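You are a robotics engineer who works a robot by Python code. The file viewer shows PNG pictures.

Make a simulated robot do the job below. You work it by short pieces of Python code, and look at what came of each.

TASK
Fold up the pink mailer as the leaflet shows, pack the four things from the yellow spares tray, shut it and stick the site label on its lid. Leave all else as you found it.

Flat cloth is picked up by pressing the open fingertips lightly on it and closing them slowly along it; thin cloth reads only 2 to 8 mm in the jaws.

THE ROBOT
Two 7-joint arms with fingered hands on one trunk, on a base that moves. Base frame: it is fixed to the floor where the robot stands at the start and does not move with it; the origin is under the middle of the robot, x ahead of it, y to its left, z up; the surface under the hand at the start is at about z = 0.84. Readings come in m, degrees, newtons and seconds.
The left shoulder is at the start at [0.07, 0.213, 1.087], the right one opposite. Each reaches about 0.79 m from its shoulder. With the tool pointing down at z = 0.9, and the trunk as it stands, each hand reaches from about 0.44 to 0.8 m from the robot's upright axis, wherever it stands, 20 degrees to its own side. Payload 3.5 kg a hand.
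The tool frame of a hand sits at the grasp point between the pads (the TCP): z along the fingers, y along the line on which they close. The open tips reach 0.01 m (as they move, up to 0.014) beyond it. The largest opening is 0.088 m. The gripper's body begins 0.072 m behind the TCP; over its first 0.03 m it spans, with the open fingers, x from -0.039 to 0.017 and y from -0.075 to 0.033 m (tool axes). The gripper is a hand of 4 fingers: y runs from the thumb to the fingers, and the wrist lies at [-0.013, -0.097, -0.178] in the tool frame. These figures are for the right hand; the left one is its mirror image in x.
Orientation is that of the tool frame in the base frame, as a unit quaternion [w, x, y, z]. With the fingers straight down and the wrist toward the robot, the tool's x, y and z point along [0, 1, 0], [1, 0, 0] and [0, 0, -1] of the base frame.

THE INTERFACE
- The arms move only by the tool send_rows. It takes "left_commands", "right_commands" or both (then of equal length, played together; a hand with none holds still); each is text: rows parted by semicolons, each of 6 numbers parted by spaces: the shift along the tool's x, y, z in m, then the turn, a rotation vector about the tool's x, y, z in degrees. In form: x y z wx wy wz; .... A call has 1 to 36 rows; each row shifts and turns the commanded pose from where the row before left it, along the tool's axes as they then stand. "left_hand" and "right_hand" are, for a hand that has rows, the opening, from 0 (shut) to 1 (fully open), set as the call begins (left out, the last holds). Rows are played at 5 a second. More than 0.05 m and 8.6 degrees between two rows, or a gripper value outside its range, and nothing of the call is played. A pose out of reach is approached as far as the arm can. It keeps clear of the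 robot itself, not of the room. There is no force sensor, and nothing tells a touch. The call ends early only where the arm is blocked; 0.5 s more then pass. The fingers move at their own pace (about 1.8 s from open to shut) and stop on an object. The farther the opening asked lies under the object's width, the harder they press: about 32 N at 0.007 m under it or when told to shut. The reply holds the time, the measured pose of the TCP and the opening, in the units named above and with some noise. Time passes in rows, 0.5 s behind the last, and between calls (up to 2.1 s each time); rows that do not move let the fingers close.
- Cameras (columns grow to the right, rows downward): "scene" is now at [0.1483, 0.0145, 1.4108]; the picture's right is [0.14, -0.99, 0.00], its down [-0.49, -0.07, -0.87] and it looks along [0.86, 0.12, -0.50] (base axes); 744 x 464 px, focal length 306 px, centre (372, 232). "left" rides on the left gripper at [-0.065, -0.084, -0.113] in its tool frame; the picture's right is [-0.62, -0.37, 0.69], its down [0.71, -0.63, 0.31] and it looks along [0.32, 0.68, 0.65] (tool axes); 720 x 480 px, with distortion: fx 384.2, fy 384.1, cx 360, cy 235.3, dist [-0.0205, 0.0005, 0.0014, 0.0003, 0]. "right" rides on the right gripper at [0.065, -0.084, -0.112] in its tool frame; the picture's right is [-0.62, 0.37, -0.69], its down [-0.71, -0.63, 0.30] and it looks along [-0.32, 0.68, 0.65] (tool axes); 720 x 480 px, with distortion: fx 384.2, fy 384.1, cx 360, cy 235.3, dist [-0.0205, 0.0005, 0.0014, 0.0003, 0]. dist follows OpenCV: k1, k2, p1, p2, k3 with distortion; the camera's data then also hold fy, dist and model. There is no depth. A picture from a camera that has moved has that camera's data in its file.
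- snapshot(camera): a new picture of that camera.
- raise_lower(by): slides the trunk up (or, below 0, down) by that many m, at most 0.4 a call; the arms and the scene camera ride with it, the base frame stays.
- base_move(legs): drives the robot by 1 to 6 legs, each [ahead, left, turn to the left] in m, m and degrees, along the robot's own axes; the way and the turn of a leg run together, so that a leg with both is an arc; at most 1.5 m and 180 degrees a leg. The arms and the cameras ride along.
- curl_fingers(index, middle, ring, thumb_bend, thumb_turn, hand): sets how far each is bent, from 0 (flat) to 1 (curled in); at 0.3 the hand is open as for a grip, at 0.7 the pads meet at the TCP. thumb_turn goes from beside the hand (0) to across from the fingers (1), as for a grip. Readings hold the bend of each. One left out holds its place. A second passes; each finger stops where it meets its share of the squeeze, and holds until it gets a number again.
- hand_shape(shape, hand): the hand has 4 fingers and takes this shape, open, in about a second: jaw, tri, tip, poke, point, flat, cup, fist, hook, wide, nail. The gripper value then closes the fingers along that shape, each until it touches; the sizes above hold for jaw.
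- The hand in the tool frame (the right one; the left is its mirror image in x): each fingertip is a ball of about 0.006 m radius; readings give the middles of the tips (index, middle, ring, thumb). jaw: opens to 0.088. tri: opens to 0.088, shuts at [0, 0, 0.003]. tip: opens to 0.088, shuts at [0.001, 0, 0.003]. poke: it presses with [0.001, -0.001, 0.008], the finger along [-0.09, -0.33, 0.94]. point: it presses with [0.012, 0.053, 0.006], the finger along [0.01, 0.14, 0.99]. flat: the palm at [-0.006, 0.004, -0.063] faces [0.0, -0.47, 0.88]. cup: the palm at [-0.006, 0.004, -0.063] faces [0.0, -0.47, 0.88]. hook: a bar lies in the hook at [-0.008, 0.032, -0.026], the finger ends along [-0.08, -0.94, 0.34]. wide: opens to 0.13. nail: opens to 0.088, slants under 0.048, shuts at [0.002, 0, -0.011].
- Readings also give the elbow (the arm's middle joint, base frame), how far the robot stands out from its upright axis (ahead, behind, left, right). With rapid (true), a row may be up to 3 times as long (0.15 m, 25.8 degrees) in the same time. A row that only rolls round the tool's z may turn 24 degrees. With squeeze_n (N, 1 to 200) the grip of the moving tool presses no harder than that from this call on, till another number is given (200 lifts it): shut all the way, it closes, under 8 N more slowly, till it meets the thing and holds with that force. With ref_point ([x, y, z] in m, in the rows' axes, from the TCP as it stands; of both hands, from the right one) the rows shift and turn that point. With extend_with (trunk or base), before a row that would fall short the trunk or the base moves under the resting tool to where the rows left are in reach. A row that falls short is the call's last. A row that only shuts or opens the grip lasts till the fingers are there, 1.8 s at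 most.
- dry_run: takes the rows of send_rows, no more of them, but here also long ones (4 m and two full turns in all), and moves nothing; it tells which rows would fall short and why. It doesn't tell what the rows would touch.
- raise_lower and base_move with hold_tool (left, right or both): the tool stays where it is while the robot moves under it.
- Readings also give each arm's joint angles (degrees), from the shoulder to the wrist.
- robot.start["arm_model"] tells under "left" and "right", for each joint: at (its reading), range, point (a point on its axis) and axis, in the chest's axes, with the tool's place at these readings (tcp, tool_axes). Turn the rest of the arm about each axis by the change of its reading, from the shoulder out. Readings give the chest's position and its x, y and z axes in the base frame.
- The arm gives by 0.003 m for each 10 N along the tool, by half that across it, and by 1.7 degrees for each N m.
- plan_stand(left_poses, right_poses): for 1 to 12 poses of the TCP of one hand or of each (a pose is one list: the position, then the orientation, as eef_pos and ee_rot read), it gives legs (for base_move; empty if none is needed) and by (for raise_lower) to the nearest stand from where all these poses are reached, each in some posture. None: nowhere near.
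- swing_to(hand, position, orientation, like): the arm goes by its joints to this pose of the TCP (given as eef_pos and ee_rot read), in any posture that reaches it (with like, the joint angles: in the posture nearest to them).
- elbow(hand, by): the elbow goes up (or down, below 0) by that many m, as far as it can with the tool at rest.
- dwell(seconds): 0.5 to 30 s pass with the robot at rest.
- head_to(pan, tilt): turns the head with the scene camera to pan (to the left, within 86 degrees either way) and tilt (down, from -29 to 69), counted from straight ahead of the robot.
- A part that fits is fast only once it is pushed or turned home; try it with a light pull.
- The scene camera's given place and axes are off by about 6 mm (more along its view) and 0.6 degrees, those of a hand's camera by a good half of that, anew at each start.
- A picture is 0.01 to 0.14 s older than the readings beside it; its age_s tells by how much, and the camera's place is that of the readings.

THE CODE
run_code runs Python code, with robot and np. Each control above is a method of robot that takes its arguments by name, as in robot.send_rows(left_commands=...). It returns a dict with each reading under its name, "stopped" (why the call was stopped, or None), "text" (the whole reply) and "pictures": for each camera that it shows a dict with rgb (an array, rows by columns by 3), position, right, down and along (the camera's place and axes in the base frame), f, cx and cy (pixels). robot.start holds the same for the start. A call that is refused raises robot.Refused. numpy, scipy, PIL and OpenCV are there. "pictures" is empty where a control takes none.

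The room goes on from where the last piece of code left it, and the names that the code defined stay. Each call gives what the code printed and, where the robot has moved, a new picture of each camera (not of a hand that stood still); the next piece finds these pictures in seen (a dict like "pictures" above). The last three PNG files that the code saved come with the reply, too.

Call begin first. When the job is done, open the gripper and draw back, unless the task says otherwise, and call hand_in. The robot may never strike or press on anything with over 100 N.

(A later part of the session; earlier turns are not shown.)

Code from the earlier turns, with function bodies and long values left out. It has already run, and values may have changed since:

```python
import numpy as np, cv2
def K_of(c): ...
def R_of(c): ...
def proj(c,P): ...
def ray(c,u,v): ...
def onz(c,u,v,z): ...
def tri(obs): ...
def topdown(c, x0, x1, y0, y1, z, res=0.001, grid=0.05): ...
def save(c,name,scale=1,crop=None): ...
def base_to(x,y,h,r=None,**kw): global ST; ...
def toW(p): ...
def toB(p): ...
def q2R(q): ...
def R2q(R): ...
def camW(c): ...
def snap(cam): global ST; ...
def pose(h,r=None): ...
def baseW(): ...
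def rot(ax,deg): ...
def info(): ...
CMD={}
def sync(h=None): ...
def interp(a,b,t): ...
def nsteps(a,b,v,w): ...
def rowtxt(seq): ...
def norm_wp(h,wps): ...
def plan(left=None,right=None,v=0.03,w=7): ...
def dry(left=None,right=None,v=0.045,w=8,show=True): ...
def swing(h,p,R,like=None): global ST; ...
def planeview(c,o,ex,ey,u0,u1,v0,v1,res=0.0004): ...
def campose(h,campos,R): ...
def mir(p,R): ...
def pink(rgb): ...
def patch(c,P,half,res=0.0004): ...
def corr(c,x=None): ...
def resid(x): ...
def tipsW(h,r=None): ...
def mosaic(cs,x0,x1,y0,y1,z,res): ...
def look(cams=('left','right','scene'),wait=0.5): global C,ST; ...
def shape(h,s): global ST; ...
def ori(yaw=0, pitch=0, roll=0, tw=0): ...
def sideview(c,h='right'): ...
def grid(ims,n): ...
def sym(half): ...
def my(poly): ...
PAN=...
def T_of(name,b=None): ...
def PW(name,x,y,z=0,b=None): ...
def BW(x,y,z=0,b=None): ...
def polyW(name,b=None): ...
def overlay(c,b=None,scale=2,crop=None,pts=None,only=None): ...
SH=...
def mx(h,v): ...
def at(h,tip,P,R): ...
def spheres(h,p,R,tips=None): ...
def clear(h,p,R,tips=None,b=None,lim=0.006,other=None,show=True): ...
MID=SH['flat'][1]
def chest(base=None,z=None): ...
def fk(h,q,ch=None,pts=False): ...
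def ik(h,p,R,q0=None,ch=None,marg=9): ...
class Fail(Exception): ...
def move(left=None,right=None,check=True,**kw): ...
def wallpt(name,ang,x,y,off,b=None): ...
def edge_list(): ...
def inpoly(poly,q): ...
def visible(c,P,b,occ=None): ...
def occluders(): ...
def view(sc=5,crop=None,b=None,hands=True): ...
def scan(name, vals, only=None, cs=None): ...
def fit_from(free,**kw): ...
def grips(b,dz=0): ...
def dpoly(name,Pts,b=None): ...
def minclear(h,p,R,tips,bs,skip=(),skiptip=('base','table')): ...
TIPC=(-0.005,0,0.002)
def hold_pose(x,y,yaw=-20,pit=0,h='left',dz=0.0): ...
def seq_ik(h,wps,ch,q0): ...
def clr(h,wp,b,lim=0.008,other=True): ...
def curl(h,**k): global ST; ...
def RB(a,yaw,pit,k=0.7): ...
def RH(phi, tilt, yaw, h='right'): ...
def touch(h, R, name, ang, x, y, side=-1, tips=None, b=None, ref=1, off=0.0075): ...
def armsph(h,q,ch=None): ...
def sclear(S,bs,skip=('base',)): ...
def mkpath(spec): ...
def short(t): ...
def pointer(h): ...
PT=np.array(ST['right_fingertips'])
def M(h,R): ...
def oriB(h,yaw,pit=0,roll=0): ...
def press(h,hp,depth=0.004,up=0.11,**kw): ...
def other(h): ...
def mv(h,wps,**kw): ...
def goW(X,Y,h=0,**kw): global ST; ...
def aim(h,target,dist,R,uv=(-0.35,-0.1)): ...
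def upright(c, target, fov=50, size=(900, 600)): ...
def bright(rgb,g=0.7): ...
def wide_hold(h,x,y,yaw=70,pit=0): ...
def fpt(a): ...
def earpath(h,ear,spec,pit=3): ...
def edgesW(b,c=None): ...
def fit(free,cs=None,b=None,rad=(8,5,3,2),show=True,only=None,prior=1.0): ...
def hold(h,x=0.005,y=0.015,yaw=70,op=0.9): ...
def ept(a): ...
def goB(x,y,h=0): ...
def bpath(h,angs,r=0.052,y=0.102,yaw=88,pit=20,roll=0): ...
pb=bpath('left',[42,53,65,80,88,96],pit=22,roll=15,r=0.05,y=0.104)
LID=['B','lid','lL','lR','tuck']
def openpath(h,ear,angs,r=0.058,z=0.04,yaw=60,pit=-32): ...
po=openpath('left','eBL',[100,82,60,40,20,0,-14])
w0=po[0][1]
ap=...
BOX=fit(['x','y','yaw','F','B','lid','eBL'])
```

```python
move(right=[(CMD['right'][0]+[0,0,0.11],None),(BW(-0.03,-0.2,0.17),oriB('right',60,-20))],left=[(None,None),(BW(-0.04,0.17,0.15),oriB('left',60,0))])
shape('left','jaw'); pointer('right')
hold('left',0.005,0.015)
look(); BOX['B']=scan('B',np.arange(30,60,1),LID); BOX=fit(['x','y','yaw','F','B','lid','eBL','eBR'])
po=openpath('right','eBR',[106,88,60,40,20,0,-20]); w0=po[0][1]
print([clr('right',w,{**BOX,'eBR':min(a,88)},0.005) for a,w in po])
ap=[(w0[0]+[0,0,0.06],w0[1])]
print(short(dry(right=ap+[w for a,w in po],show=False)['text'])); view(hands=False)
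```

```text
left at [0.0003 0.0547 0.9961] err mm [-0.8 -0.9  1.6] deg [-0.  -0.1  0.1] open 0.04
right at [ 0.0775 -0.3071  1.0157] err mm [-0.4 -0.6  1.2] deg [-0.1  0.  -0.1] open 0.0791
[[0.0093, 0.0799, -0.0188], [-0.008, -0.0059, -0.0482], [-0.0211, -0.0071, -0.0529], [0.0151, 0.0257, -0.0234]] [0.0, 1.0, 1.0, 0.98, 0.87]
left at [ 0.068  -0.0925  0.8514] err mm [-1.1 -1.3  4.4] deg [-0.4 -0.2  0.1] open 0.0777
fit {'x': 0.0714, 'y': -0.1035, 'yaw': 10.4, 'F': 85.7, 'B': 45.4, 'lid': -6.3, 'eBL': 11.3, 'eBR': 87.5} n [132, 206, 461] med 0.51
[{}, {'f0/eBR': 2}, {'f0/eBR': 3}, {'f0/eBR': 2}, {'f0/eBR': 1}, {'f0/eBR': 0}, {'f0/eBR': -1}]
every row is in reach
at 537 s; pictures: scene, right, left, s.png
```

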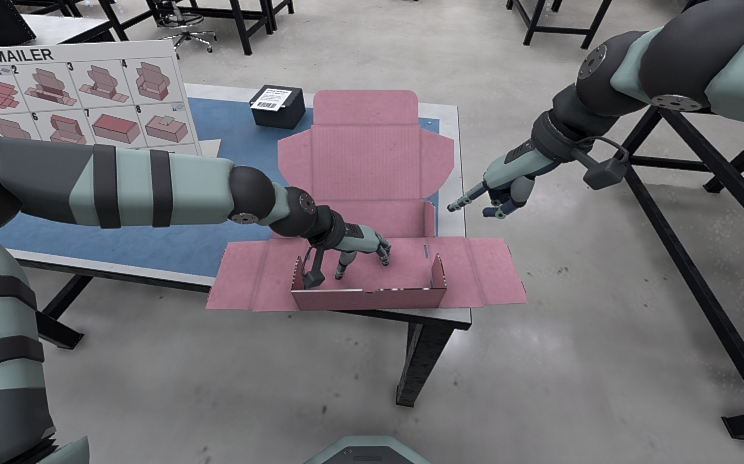

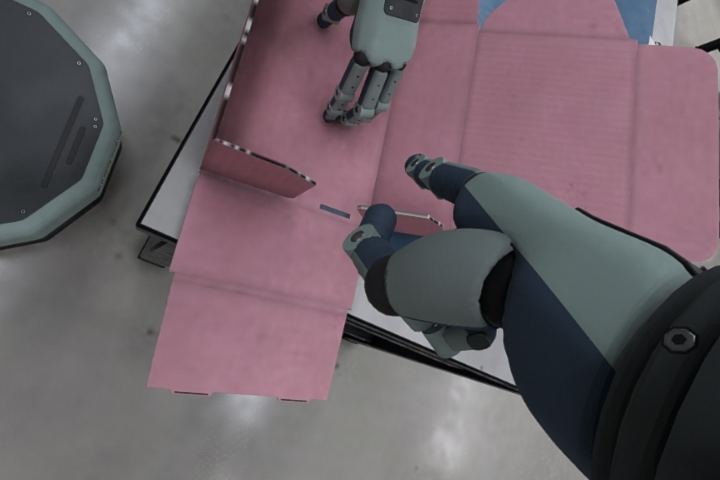

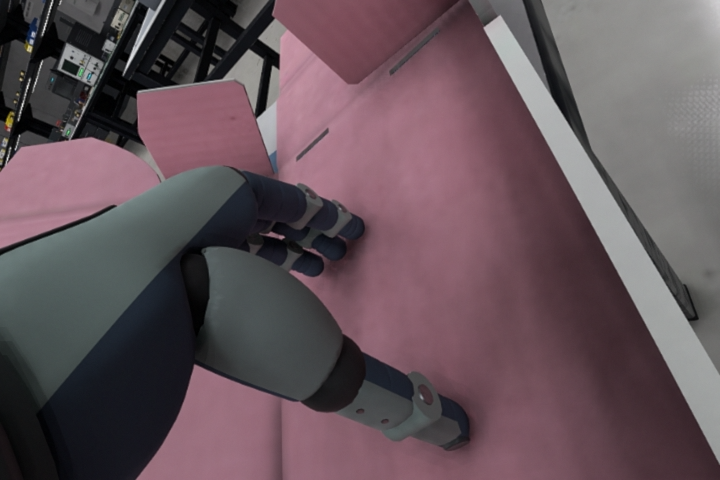

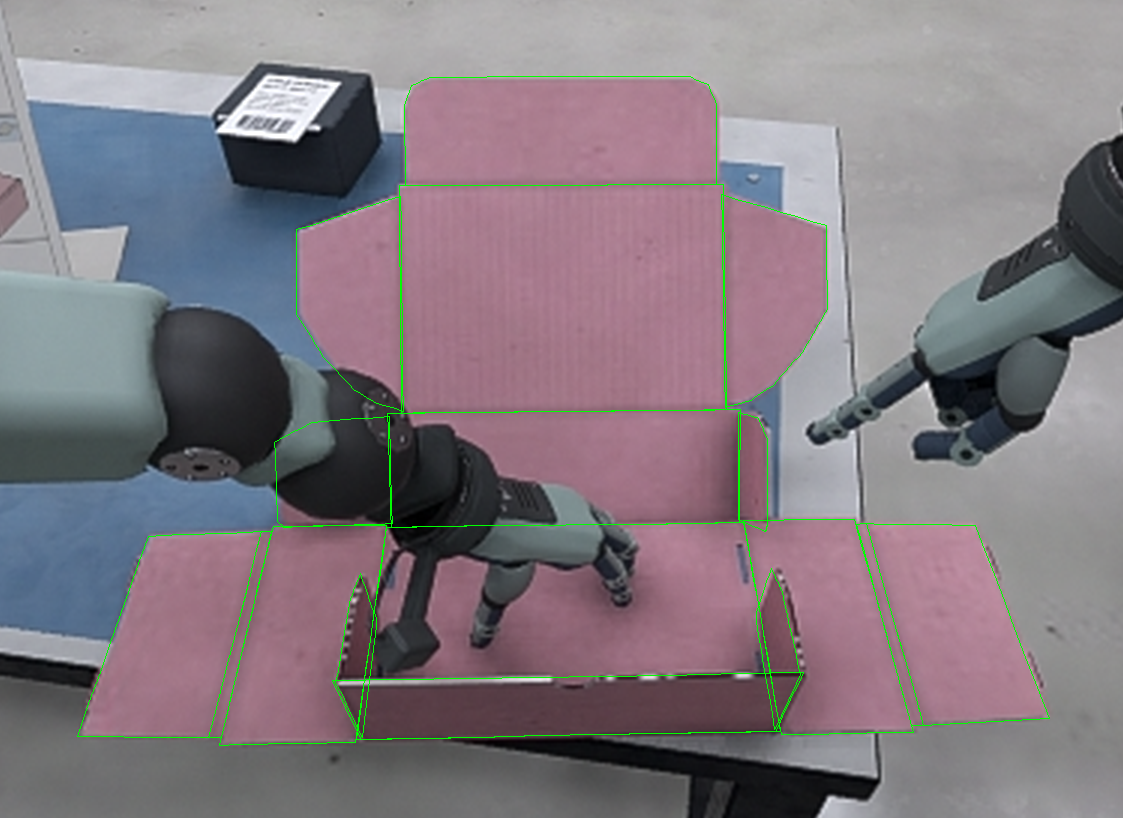

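```python
po=openpath('right','eBR',[106,88,60,40,20,0,-17],z=0.03); w0=po[0][1]
mv('right',(w0[0]+[0,0,0.06],w0[1])); mv('right',w0,v=0.015); mv('right',[w for a,w in po[1:]],v=0.007,hold=1)
mv('right',[po[4][1],(po[4][1][0]+BW(-0.04,-0.03,0.07)-BW(0,0,0),None)],v=0.015)
look(); BOX['B']=scan('B',np.arange(25,70,1),LID); BOX['eBR']=scan('eBR',np.arange(-20,50,2)); BOX=fit(['x','y','yaw','F','B','lid','eBR','eBL']); view()
```

```text
left at [ 0.0678 -0.0913  0.8526] err mm [-1.2 -0.1  5.6] deg [-0.7 -0.6 -0.2] open 0.0789
right at [ 0.134  -0.2586  0.993 ] err mm [-0.2  1.1  1.3] deg [-0.3  0.2 -0.2] open 0.0394
left at [ 0.0675 -0.0913  0.8525] err mm [-1.5 -0.1  5.5] deg [-0.7 -0.6 -0.2] open 0.0789
right at [ 0.1359 -0.2588  0.9316] err mm [ 1.7  0.8 -0.1] deg [-0.1  0.1 -0.2] open 0.0394
left at [ 0.0681 -0.0913  0.8524] err mm [-0.9 -0.1  5.4] deg [-0.7 -0.6 -0.1] open 0.0769
right at [ 0.1941 -0.3329  0.8878] err mm [ 1.1 -1.2  0.2] deg [-0.1  0.3 -0.2] open 0.0358
left at [ 0.0682 -0.0928  0.8529] err mm [-0.8 -1.6  5.9] deg [-0.7 -0.6 -0.1] open 0.0721
right at [ 0.1321 -0.3676  0.9837] err mm [-0.1 -0.4  0.4] deg [ 0.1  0.1 -0.1] open 0.04
fit {'x': 0.0713, 'y': -0.1042, 'yaw': 10.6, 'F': 86.1, 'B': 26.6, 'lid': -3.2, 'eBR': 9.6, 'eBL': 11.3} n [133, 149, 447] med 0.49
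at 548 s; pictures: scene, right, s.png, h.png
```

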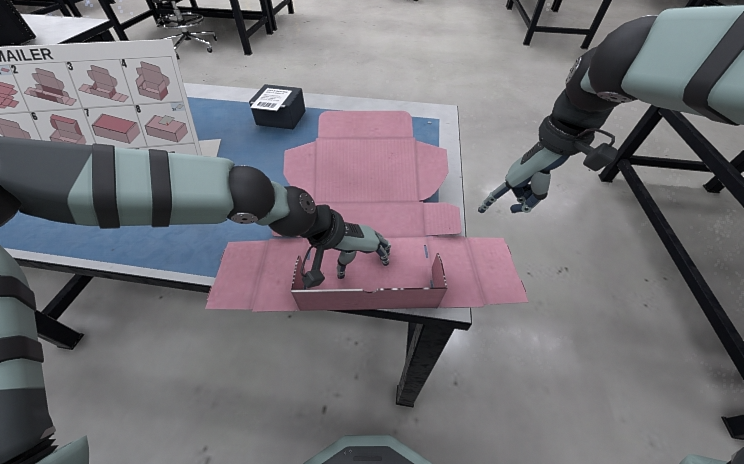

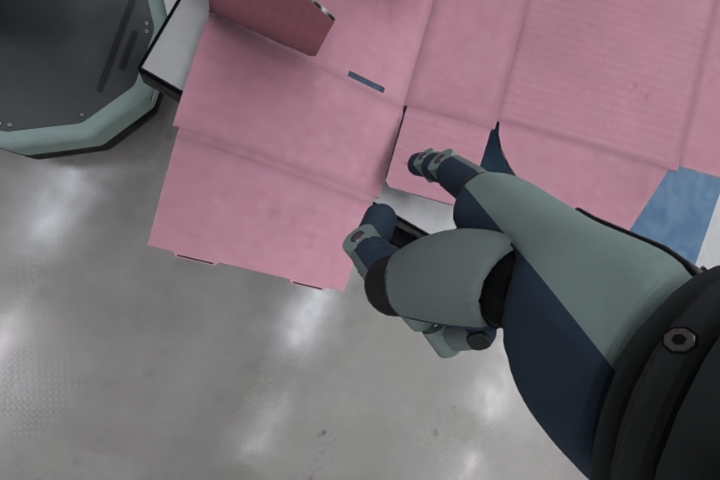

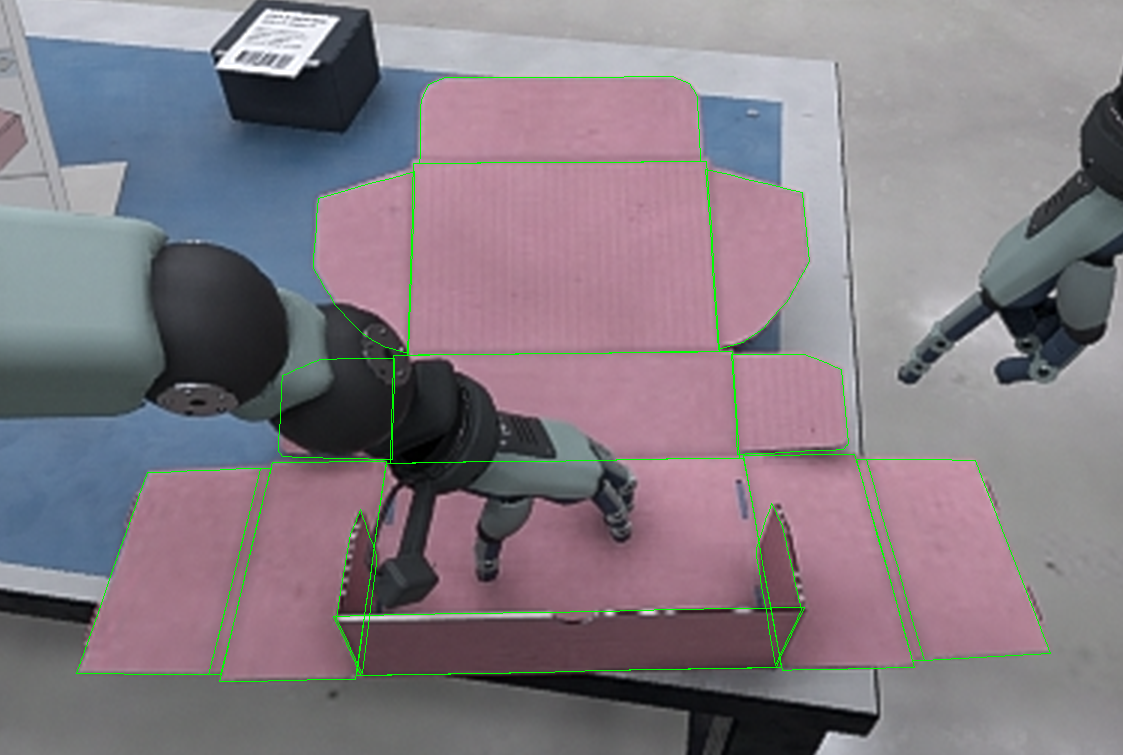

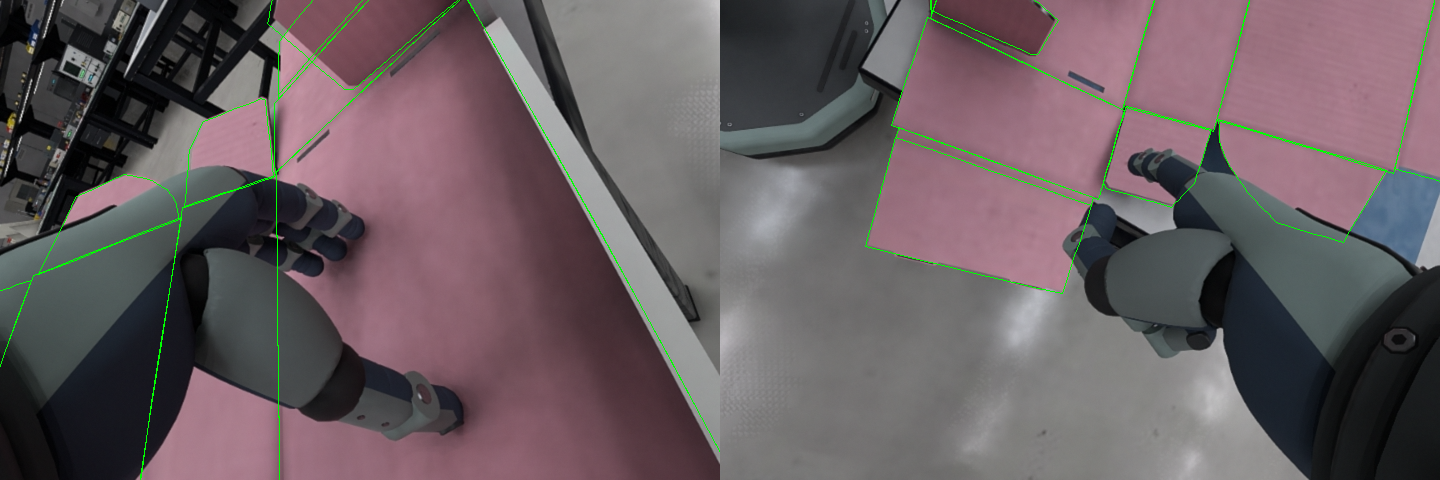

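```python
shape('right','flat'); curl('right',index=0,middle=0,ring=0,thumb_bend=1.0)
def RB(a,yaw,pit,k=0.7): return rot('z',BOX['yaw'])@rot('y',-a*k)@ori(yaw,pit)
bb={**BOX,'lid':0}
spec=[(18,0.25,-0.23,68,28,0.014),(19,0.25,-0.15,70,28,0.014),(22,0.245,-0.11,72,29,0.012),(28,0.24,-0.085,74,30,0.012),(35,0.225,-0.08,78,31,0.012),(45,0.21,-0.08,82,32,0.012),(55,0.20,-0.08,84,32,0.012),(65,0.195,-0.08,86,32,0.012),(75,0.19,-0.08,88,32,0.012),(85,0.19,-0.08,88,32,0.012)]
path=[(a,at('right',MID,wallpt('B',a,x,y,-o),RB(a,yw,pt,0.9))) for a,x,y,yw,pt,o in spec]
for a,wp in path: print(a,clr('right',wp,{**BOX,'B':max(a,26.6)},0.008),[k for k in clr('left',pose('left'),{**BOX,'B':a,'lid':5},0.012,False).items() if 'base' not in k[0] and 'table' not in k[0]])
ap=[(path[0][1][0]+BW(-0.02,-0.04,0.05)-BW(0,0,0),path[0][1][1])]
print(short(dry(right=ap+[w for a,w in path],show=False)['text']))
```

```text
[[0.01, 0.0815, -0.0213], [-0.0087, 0.0893, -0.0152], [-0.0269, 0.0817, -0.0199], [0.0337, 0.0356, -0.0441]] [0.0, 0.0, 0.0, 1.0, 0.02]
18 {} []
19 {'thumb/table': 1} []
22 {'palm/lR': 2, 'f0/lR': -3, 'f1/lR': 3, 'f2/lR': 1, 'cam/iR': 6, 'thumb/table': 7} []
28 {'f0/lid': -8, 'f1/lid': -4, 'f2/lid': -5, 'palm/lR': -10, 'f0/lR': -8, 'f1/lR': -9, 'f2/lR': -9, 'thumb/lR': 5, 'cam/iR': 6} []
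35 {'f0/lid': -7, 'f1/lid': -3, 'f2/lid': -5, 'palm/lR': -10, 'f0/lR': -8, 'f1/lR': -8, 'f2/lR': -8, 'thumb/lR': 6, 'cam/iR': 5} []
45 {'f0/lid': -6, 'f1/lid': -2, 'f2/lid': -4, 'palm/lR': -8, 'f0/lR': -8, 'f1/lR': -6, 'f2/lR': -9, 'cam/iR': 4} []
55 {'thumb/eBR': 7, 'f0/lid': -6, 'f1/lid': -1, 'f2/lid': -4, 'palm/lR': -7, 'f0/lR': -8, 'f1/lR': -5, 'f2/lR': -8, 'cam/iR': 1} []
65 {'thumb/eBR': 7, 'f0/lid': -6, 'f1/lid': -1, 'f2/lid': -4, 'palm/lR': -7, 'f0/lR': -8, 'f1/lR': -5, 'f2/lR': -8, 'cam/iR': 2} []
75 {'f0/B': 8, 'thumb/eBR': 7, 'f0/lid': -6, 'f1/lid': -1, 'f2/lid': -4, 'palm/lR': -6, 'f0/lR': -9, 'f1/lR': -4, 'f2/lR': -8, 'cam/iR': 3} []
85 {'thumb/eBR': 6, 'f0/lid': -6, 'f1/lid': -1, 'f2/lid': -4, 'palm/lR': -6, 'f0/lR': -8, 'f1/lR': -4, 'f2/lR': -8, 'cam/iR': 1} []
right hand would fall short: row 9, 11 (row 9: the arm is stretched; short by 0.006 m and 2.0 degrees; another posture of the arm reaches the last pose; with extend_with
at 551 s; pictures: scene
```

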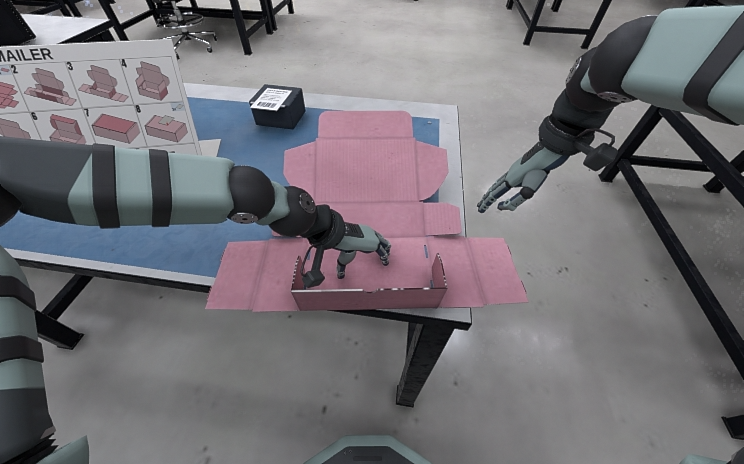

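```python
def shiftB(x,y,h=0,holder=None,hp=None):
    if holder: move(**{holder:(CMD[holder][0]+[0,0,0.014],None)},v=0.01,quiet=True)
    p=BW(x,y); goW(p[0],p[1],BOX['yaw']+h,hold_tool='both'); sync()
    if holder: move(**{holder:(hp[0]+[0,0,0.008],hp[1])},v=0.01,quiet=True); move(**{holder:(hp[0]+[0,0,-0.006],hp[1])},v=0.005)
shiftB(-0.45,-0.12,0,'left',wide_hold('left',0.01,0.0,60))
ST=robot.head_to(pan=12,tilt=50)
spec=[(19,0.25,-0.23,68,28,0.012),(21,0.25,-0.15,70,28,0.013),(23,0.245,-0.11,72,29,0.012),(28,0.24,-0.085,74,30,0.012),(35,0.225,-0.08,78,30,0.012),(45,0.215,-0.08,82,30,0.012),(55,0.205,-0.08,84,30,0.012),(65,0.20,-0.08,86,30,0.012),(75,0.195,-0.08,88,30,0.012),(86,0.195,-0.08,88,30,0.012)]
path=[(a,at('right',MID,wallpt('B',a,x,y,-o),RB(a,yw,pt,0.85))) for a,x,y,yw,pt,o in spec]
print([{k:v for k,v in clr('right',wp,{**BOX,'B':max(a,26.6)},0.008).items() if k[-2:] not in('id','lR')} for a,wp in path])
ap=[(path[0][1][0]+BW(-0.02,-0.04,0.05)-BW(0,0,0),path[0][1][1])]
mv('right',ap+[path[0][1]]); mv('right',[w for a,w in path[1:]],v=0.009,w=4)
look(); BOX['B']=scan('B',np.arange(70,95,1),LID); BOX=fit(['x','y','yaw','B','lid'])
mv('right',[w for a,w in path[8:3:-1]],v=0.012,w=6)
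mv('right',(CMD['right'][0]+BW(0,-0.14,0.0)-BW(0,0,0),None),v=0.02)
look(); BOX['B']=scan('B',np.arange(30,70,1),LID); BOX=fit(['x','y','yaw','B','lid','eBR','eBL','lR']); view(hands=False)
```

```text
base None [0.4613, 0.9382, -87.5]
baseW [-0.35   -0.3084 10.2   ]
left at [ 0.0766 -0.1055  0.8515] err mm [-0.7  0.2  4.5] deg [-0.5 -1.  -0. ] open 0.0778
[{}, {'thumb/table': 7}, {'cam/iR': 5}, {'cam/iR': 6}, {'cam/iR': 3}, {'thumb/eBR': 8, 'cam/iR': 6}, {'thumb/eBR': 3, 'cam/iR': 3}, {'thumb/eBR': 2, 'cam/iR': 4}, {'thumb/eBR': 2, 'cam/iR': 6}, {'thumb/eBR': 1, 'cam/iR': 5}]
left at [ 0.0769 -0.106   0.8516] err mm [-0.5 -0.3  4.6] deg [-0.5 -0.9 -0.1] open 0.0761
right at [ 0.3496 -0.3463  0.8234] err mm [ 1.9  3.5 -1.4] deg [ 0.2 -0.1  0.1] open 0.0405
left at [ 0.077  -0.1085  0.8514] err mm [-0.3 -2.8  4.4] deg [-0.3 -0.9 -0.1] open 0.0723
right at [ 0.2478 -0.2209  0.9322] err mm [0.1 1.2 0.6] deg [ 0.2  0.1 -0.2] open 0.0408
fit {'x': 0.0703, 'y': -0.1053, 'yaw': 10.3, 'B': 89.9, 'lid': -0.8} n [138, 46, 407] med 0.45
left at [ 0.0768 -0.108   0.8516] err mm [-0.6 -2.3  4.6] deg [-0.5 -0.9 -0.3] open 0.0712
right at [ 0.3082 -0.2054  0.8561] err mm [-0.6  2.3  0.3] deg [0.3 0.2 0.4] open 0.0411
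left at [ 0.0783 -0.1076  0.8518] err mm [ 1.  -1.9  4.8] deg [-0.5 -0.9 -0.3] open 0.0711
right at [ 0.3325 -0.344   0.8543] err mm [-1.5  1.4 -1.5] deg [ 0.1 -0.   0.4] open 0.0409
fit {'x': 0.0697, 'y': -0.1047, 'yaw': 10.5, 'B': 46.4, 'lid': 3.7, 'eBR': 13.6, 'eBL': 11.3, 'lR': 7.0} n [168, 84, 433] med 0.48
at 584 s; pictures: scene, right, left, s.png
```

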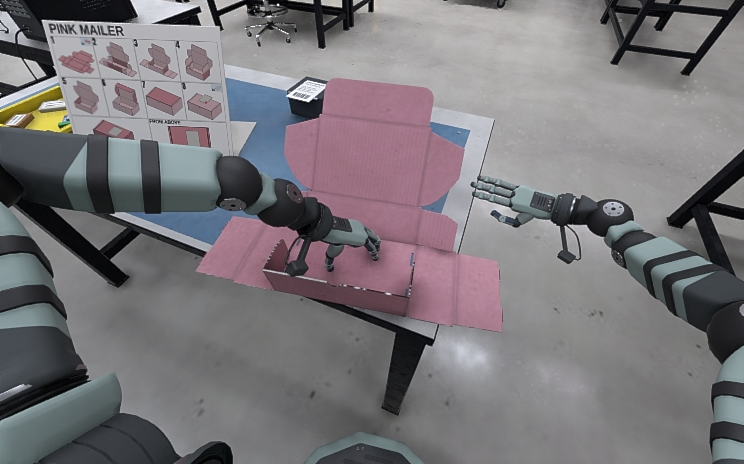

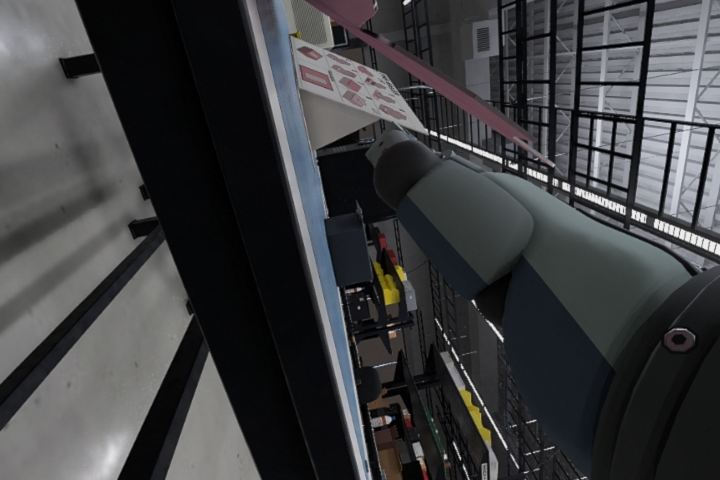

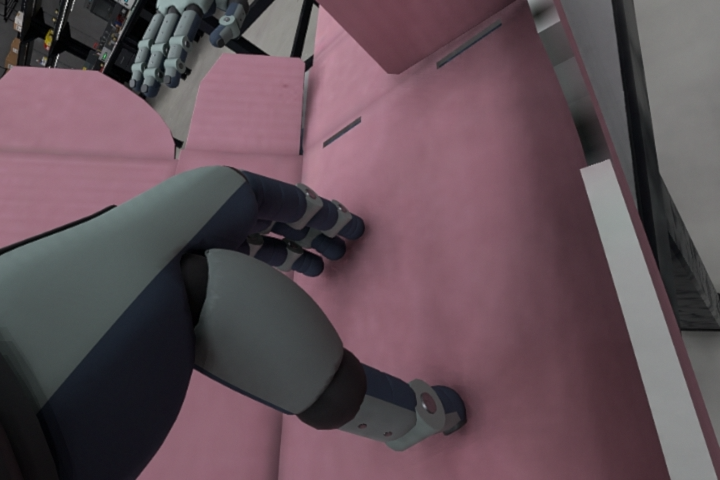

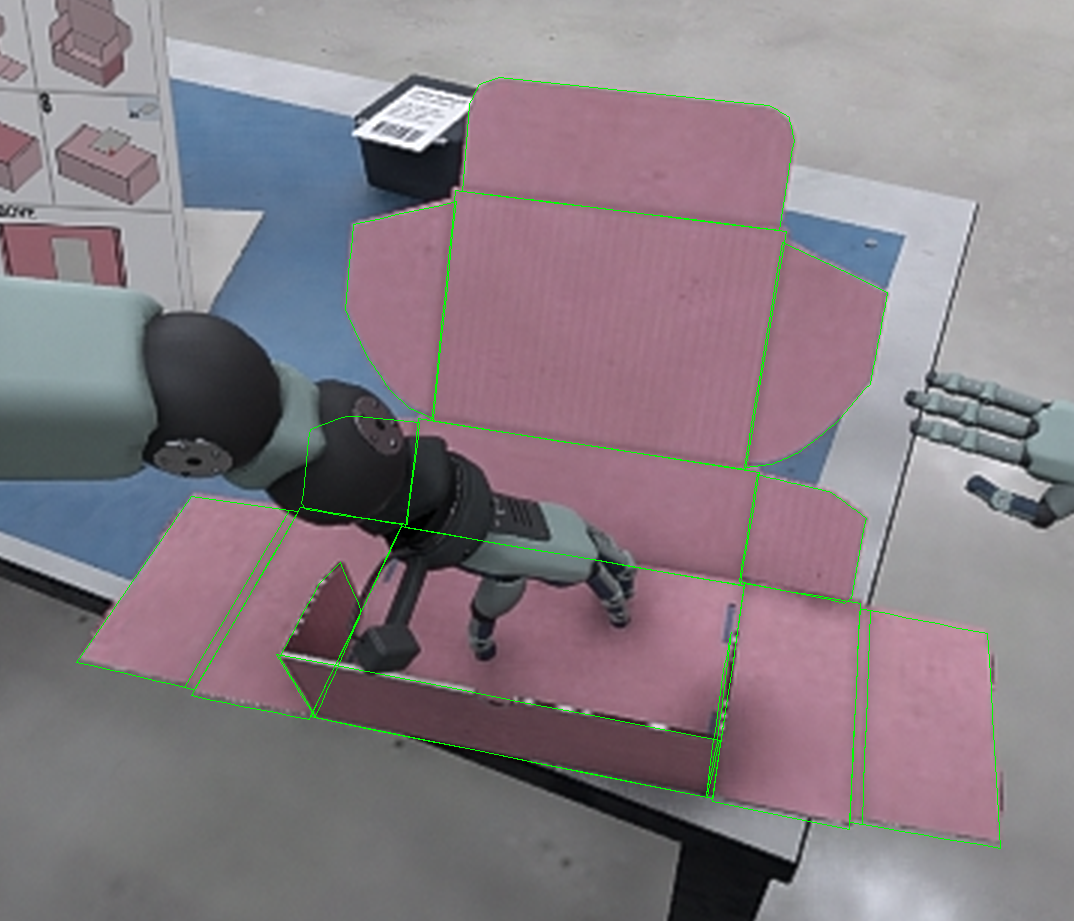

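```python
mv('right',(CMD['right'][0]+BW(-0.03,-0.03,0.09)-BW(0,0,0),oriB('right',70,30)))
shape('right','flat'); curl('right',index=0.25,middle=0.25,ring=0.25)
pB_=BW(-0.49,-0.13); ch=chest((pB_[0],pB_[1],BOX['yaw'])); bs=[{**BOX,'B':129,'lid':-15,'eBL':0,'eBR':0}]
for yaw,pit,x in[(25,12,-0.012),(25,5,-0.012),(25,2,-0.016),(30,5,-0.015),(40,5,-0.015),(20,5,-0.012),(15,4,-0.012),(50,8,-0.018)]:
    R=oriB('left',yaw,pit); p,_=at('left',TIPC,BW(x,-0.04,0.005),R); q,e=ik('left',p,R,[140,10,20,120,0,20,-30],ch)
    print(yaw,pit,x,q.round(),round(e,1),sclear(spheres('left',p,R,SH['shut'])+armsph('left',q,ch),bs))
```

```text
left at [ 0.0787 -0.1076  0.8518] err mm [ 1.4 -2.   4.8] deg [-0.5 -0.9 -0. ] open 0.071
right at [ 0.3094 -0.3791  0.9467] err mm [-0.6  1.3  0.9] deg [-0.1  0.2 -0. ] open 0.0409
[[0.006, 0.0561, 0.0002], [-0.0099, 0.0737, -0.0017], [-0.024, 0.0563, -0.0019], [0.0351, 0.0465, -0.0406]] [0.24, 0.1, 0.25, 0.34, 0.15]
25 12 -0.012 [142.  11.  19. 131.   2.  32. -25.] 0.0 {'wrist/F': -1, 'f2/B': 11, 'palm/lid': 3}
25 5 -0.012 [144.   9.  20. 127.   5.  20. -20.] 0.0 {'wrist/F': 11, 'f2/B': 6, 'palm/lid': -4}
25 2 -0.016 [145.   8.  21. 126.   7.  16. -18.] 0.0 {'f2/B': 7, 'palm/lid': -3}
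30 5 -0.015 [143.  11.  19. 127.   2.  19. -28.] 0.0 {'wrist/F': 11, 'f2/B': 8, 'palm/lid': -2}
40 5 -0.015 [142.  15.  16. 125.  -5.  12. -42.] 0.0 {'f2/B': 8, 'palm/lid': -2}
20 5 -0.012 [144.   6.  22. 127.  10.  22. -11.] 0.0 {'wrist/F': 10, 'f2/B': 7, 'palm/lid': -3}
15 4 -0.012 [145.   3.  23. 127.  14.  21.  -3.] 0.0 {'wrist/F': 11, 'f2/B': 7, 'palm/lid': -3}
50 8 -0.018 [140.  20.  14. 123. -12.   7. -56.] 0.0 {'wrist/F': 11, 'palm/lid': 2}
at 591 s; pictures: scene, right
```

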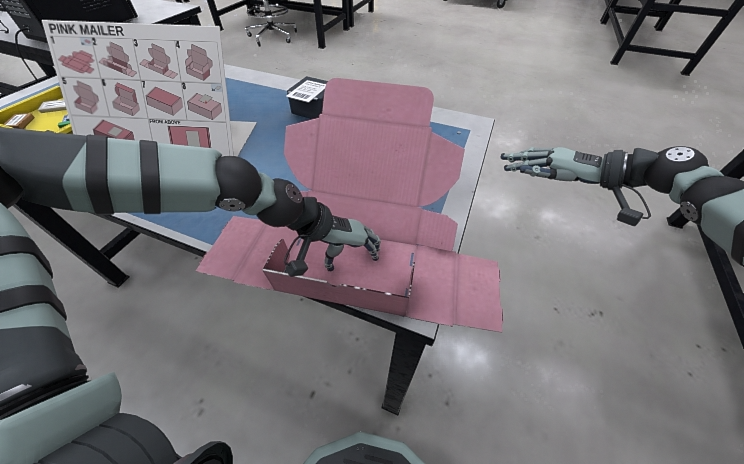

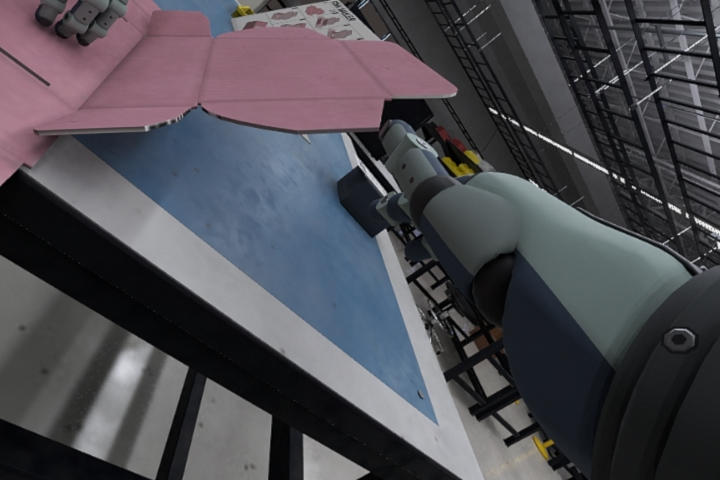

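```python
import inspect
print(BOX)
info()
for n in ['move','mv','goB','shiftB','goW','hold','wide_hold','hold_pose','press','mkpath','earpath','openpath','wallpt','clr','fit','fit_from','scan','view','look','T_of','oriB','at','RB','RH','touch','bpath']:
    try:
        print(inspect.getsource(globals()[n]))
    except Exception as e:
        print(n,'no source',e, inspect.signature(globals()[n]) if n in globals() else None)
```

```text
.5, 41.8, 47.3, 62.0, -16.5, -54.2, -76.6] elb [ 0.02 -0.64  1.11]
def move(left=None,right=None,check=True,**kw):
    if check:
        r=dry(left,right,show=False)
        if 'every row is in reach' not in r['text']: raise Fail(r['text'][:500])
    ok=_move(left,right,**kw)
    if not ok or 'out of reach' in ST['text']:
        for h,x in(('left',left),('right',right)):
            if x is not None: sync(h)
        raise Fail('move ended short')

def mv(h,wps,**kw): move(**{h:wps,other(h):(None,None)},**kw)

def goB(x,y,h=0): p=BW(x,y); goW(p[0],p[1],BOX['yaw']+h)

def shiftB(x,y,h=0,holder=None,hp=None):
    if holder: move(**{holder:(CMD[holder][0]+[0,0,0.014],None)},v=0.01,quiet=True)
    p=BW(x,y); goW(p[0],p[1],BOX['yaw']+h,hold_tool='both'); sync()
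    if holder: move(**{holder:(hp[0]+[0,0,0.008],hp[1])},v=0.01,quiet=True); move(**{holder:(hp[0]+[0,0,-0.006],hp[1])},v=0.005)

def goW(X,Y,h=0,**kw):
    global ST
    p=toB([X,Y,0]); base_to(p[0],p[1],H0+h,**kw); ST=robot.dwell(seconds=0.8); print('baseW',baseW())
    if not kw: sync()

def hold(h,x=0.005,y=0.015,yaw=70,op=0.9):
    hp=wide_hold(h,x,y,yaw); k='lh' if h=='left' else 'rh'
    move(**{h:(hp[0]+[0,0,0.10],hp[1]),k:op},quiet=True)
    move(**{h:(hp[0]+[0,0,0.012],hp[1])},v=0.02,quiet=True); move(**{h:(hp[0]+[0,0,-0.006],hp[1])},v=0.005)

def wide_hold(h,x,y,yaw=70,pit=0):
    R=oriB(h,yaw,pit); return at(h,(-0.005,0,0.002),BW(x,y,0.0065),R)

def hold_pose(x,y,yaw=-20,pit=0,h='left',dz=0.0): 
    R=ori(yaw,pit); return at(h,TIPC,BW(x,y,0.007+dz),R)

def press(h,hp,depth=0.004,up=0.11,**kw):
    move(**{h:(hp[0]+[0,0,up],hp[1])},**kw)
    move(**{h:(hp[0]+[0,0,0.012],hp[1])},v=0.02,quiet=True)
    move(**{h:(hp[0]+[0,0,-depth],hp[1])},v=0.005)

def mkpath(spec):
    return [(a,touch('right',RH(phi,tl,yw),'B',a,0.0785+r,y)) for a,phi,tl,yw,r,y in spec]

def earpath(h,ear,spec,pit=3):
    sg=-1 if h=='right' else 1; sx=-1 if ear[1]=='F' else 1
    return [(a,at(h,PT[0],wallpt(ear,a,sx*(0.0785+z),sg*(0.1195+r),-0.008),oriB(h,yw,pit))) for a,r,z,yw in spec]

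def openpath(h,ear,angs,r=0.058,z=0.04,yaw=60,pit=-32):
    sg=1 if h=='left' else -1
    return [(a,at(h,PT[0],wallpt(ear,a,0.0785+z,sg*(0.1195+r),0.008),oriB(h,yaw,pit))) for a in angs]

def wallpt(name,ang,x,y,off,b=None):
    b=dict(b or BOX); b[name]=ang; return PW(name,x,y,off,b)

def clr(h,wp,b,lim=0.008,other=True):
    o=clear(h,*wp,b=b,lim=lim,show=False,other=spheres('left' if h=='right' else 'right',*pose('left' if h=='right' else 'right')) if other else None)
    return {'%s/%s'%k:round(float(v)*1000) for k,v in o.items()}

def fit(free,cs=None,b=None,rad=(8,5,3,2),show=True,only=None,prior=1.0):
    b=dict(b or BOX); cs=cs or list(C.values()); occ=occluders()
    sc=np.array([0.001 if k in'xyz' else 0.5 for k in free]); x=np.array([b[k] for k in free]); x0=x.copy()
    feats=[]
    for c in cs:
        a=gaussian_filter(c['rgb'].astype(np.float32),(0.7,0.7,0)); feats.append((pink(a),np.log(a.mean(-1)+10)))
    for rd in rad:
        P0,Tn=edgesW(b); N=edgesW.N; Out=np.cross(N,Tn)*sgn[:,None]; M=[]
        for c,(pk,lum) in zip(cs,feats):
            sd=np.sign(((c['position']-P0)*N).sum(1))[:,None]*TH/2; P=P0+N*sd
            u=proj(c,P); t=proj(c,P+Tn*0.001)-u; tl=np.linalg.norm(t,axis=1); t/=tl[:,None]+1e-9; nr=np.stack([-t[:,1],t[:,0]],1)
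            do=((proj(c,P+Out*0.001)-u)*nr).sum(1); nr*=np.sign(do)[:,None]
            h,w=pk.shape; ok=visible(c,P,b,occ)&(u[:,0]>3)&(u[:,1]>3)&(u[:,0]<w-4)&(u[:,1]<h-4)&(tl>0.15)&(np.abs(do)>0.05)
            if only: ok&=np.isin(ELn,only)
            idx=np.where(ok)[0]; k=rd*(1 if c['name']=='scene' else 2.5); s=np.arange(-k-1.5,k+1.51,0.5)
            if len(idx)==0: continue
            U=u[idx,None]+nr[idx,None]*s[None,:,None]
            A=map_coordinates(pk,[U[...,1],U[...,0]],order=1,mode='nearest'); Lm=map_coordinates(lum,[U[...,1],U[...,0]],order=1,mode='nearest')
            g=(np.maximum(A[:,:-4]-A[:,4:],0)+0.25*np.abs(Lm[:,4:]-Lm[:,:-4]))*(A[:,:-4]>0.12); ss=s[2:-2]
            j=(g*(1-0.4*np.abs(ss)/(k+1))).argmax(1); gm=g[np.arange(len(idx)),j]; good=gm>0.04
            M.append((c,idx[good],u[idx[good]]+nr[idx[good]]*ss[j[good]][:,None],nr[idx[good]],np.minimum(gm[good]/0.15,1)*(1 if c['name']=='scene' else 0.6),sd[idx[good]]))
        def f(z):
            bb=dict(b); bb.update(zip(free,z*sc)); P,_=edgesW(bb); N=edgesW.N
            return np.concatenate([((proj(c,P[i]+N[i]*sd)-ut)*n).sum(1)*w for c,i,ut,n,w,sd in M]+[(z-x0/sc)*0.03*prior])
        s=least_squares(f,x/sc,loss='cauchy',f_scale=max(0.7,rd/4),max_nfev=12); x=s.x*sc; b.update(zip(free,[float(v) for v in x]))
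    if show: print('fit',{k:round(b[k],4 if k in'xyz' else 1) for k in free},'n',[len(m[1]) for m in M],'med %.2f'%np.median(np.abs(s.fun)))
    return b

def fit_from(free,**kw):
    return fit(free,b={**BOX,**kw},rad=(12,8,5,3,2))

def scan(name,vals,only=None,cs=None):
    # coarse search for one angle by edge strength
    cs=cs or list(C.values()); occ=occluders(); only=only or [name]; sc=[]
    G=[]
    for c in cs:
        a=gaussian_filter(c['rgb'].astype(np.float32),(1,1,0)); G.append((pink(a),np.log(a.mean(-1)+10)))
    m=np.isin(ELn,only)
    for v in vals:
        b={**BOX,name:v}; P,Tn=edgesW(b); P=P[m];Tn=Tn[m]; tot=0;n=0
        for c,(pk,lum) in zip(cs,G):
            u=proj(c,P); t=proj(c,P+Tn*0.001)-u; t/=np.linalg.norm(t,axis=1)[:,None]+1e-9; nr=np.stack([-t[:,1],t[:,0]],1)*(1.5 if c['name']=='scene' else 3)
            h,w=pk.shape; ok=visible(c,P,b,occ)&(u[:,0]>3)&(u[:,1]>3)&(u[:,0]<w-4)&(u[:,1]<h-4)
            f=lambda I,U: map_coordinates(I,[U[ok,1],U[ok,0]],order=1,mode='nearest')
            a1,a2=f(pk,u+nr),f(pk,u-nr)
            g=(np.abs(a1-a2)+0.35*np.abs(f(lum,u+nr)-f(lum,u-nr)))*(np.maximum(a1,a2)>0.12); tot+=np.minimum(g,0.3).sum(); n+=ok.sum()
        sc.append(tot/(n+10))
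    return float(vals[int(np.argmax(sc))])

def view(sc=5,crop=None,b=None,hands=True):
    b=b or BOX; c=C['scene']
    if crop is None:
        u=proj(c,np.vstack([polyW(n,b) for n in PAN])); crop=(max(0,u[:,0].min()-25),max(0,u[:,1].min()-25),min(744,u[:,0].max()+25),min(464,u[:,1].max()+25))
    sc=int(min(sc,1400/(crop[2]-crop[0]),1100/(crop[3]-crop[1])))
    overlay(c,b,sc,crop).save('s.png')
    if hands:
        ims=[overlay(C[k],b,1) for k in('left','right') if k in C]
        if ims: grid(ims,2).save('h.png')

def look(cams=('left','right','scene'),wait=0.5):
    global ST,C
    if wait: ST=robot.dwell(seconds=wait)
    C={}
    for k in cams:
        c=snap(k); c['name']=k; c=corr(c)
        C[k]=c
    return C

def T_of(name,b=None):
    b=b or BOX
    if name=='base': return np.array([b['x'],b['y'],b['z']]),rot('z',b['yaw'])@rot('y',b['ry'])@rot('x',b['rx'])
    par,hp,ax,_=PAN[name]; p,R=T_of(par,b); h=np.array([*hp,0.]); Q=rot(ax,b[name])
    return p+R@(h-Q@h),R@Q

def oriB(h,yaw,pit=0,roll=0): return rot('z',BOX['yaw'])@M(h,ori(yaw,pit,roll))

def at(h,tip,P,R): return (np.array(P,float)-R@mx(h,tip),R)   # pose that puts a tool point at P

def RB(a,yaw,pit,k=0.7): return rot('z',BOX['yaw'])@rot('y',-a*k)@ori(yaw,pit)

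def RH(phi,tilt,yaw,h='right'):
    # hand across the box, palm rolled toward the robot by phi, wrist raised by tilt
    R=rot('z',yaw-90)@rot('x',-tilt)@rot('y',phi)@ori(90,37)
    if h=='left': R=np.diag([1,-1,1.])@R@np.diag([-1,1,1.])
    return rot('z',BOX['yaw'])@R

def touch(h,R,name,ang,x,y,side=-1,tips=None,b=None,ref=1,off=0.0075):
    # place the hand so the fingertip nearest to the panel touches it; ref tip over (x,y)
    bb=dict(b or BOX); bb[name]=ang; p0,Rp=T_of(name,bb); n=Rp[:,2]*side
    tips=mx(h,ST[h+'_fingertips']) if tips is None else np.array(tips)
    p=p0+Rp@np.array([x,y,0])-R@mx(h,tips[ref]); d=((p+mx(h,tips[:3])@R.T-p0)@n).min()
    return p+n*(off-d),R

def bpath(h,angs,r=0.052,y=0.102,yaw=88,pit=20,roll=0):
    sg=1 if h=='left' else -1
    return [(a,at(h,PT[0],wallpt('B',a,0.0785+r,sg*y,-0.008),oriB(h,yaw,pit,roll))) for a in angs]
at 591 s; pictures: none, as the robot has not moved
```

```python
print({k:round(v,3) for k,v in BOX.items()})
print(PAN)
look(); view()
print('TIPC',TIPC,'MID',MID,'PT',PT)
```

```text
{'x': 0.07, 'y': -0.105, 'z': 0.845, 'yaw': 10.518, 'rx': 0.007, 'ry': 0, 'F': 86.147, 'B': 46.432, 'eFL': 90.486, 'eFR': 91, 'eBL': 11.325, 'eBR': 13.637, 'lid': 3.736, 'lL': 1.928, 'lR': 7.048, 'tuck': 4, 'oL': 0.0, 'sL': 0.0, 'iL': 0.0, 'oR': 0.0, 'sR': 0.0, 'iR': 0.0}
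{'base': (None, None, None, [(-0.0785, 0.1235), (0.0785, 0.1235), (0.0785, -0.1235), (-0.0785, -0.1235)]), 'F': ('base', (-0.0785, 0), (0, 1, 0), [(-0.0785, 0.1205), (-0.1575, 0.1205), (-0.1575, -0.1205), (-0.0785, -0.1205)]), 'B': ('base', (0.0785, 0), (0, -1, 0), [(0.0785, 0.1205), (0.1565, 0.1205), (0.1565, -0.1205), (0.0785, -0.1205)]), 'eFL': ('F', (0, 0.1195), (1, 0, 0), [(-0.0815, 0.1195), (-0.0815, 0.191), (-0.085, 0.195), (-0.138, 0.195), (-0.151, 0.171), (-0.1545, 0.1195)]), 'eFR': ('F', (0, -0.1195), (-1, 0, 0), [(-0.0815, -0.1195), (-0.0815, -0.191), (-0.085, -0.195), (-0.138, -0.195), (-0.151, -0.171), (-0.1545, -0.1195)]), 'eBL': ('B', (0, 0.1195), (1, 0, 0), [(0.081, 0.1195), (0.081, 0.191), (0.085, 0.1945), (0.138, 0.1945), (0.151, 0.17), (0.1545, 0.1195)]), 'eBR': ('B', (0, -0.1195), (-1, 0, 0), [(0.081, -0.1195), (0.081, -0.191), (0.085, -0.1945), (0.138, -0.1945), (0.151, -0.17), (0.1545, -0.1195)]), 'lid': ('B', (0.1565, 0), (0, -1, 0), [(0.1565, 0.111), (0.312, 0.111), (0.312, -0.111), (0.1565, -0.111)]), 'lL': ('lid', (0, 0.11), (1, 0, 0), [(0.158, 0.11), (0.163, 0.128), (0.173, 0.143), (0.195, 0.163), (0.224, 0.1805), (0.2815, 0.1805), (0.305, 0.11)]), 'lR': ('lid', (0, -0.11), (-1, 0, 0), [(0.158, -0.11), (0.163, -0.128), (0.173, -0.143), (0.195, -0.163), (0.224, -0.1805), (0.2815, -0.1805), (0.305, -0.11)]), 'tuck': ('lid', (0.312, 0), (0, -1, 0), [(0.312, 0.1065), (0.366, 0.1065), (0.379, 0.101), (0.3845, 0.088), (0.3845, -0.088), (0.379, -0.101), (0.366, -0.1065), (0.312, -0.1065)]), 'oL': ('base', (0, 0.1235), (1, 0, 0), [(-0.0805, 0.1235), (-0.0805, 0.2015), (0.0805, 0.2015), (0.0805, 0.1235)]), 'sL': ('oL', (0, 0.2015), (1, 0, 0), [(-0.076, 0.2015), (-0.076, 0.2085), (0.076, 0.2085), (0.076, 0.2015)]), 'iL': ('sL', (0, 0.2085), (1, 0, 0), [(-0.076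, 0.2085), (-0.0735, 0.2845), (0.0735, 0.2845), (0.076, 0.2085)]), 'oR': ('base', (0, -0.1235), (-1, 0, 0), [(-0.0805, -0.1235), (-0.0805, -0.2015), (0.0805, -0.2015), (0.0805, -0.1235)]), 'sR': ('oR', (0, -0.2015), (-1, 0, 0), [(-0.076, -0.2015), (-0.076, -0.2085), (0.076, -0.2085), (0.076, -0.2015)]), 'iR': ('sR', (0, -0.2085), (-1, 0, 0), [(-0.076, -0.2085), (-0.0735, -0.2845), (0.0735, -0.2845), (0.076, -0.2085)])}
TIPC (-0.005, 0, 0.002) MID [-0.0092, 0.089, -0.0169] PT [[ 0.0104  0.0776 -0.0152]
 [-0.0081 -0.0061 -0.0485]
 [-0.0212 -0.0079 -0.0533]
 [ 0.0142  0.0261 -0.0217]]
at 595 s; pictures: scene, s.png, h.png
```

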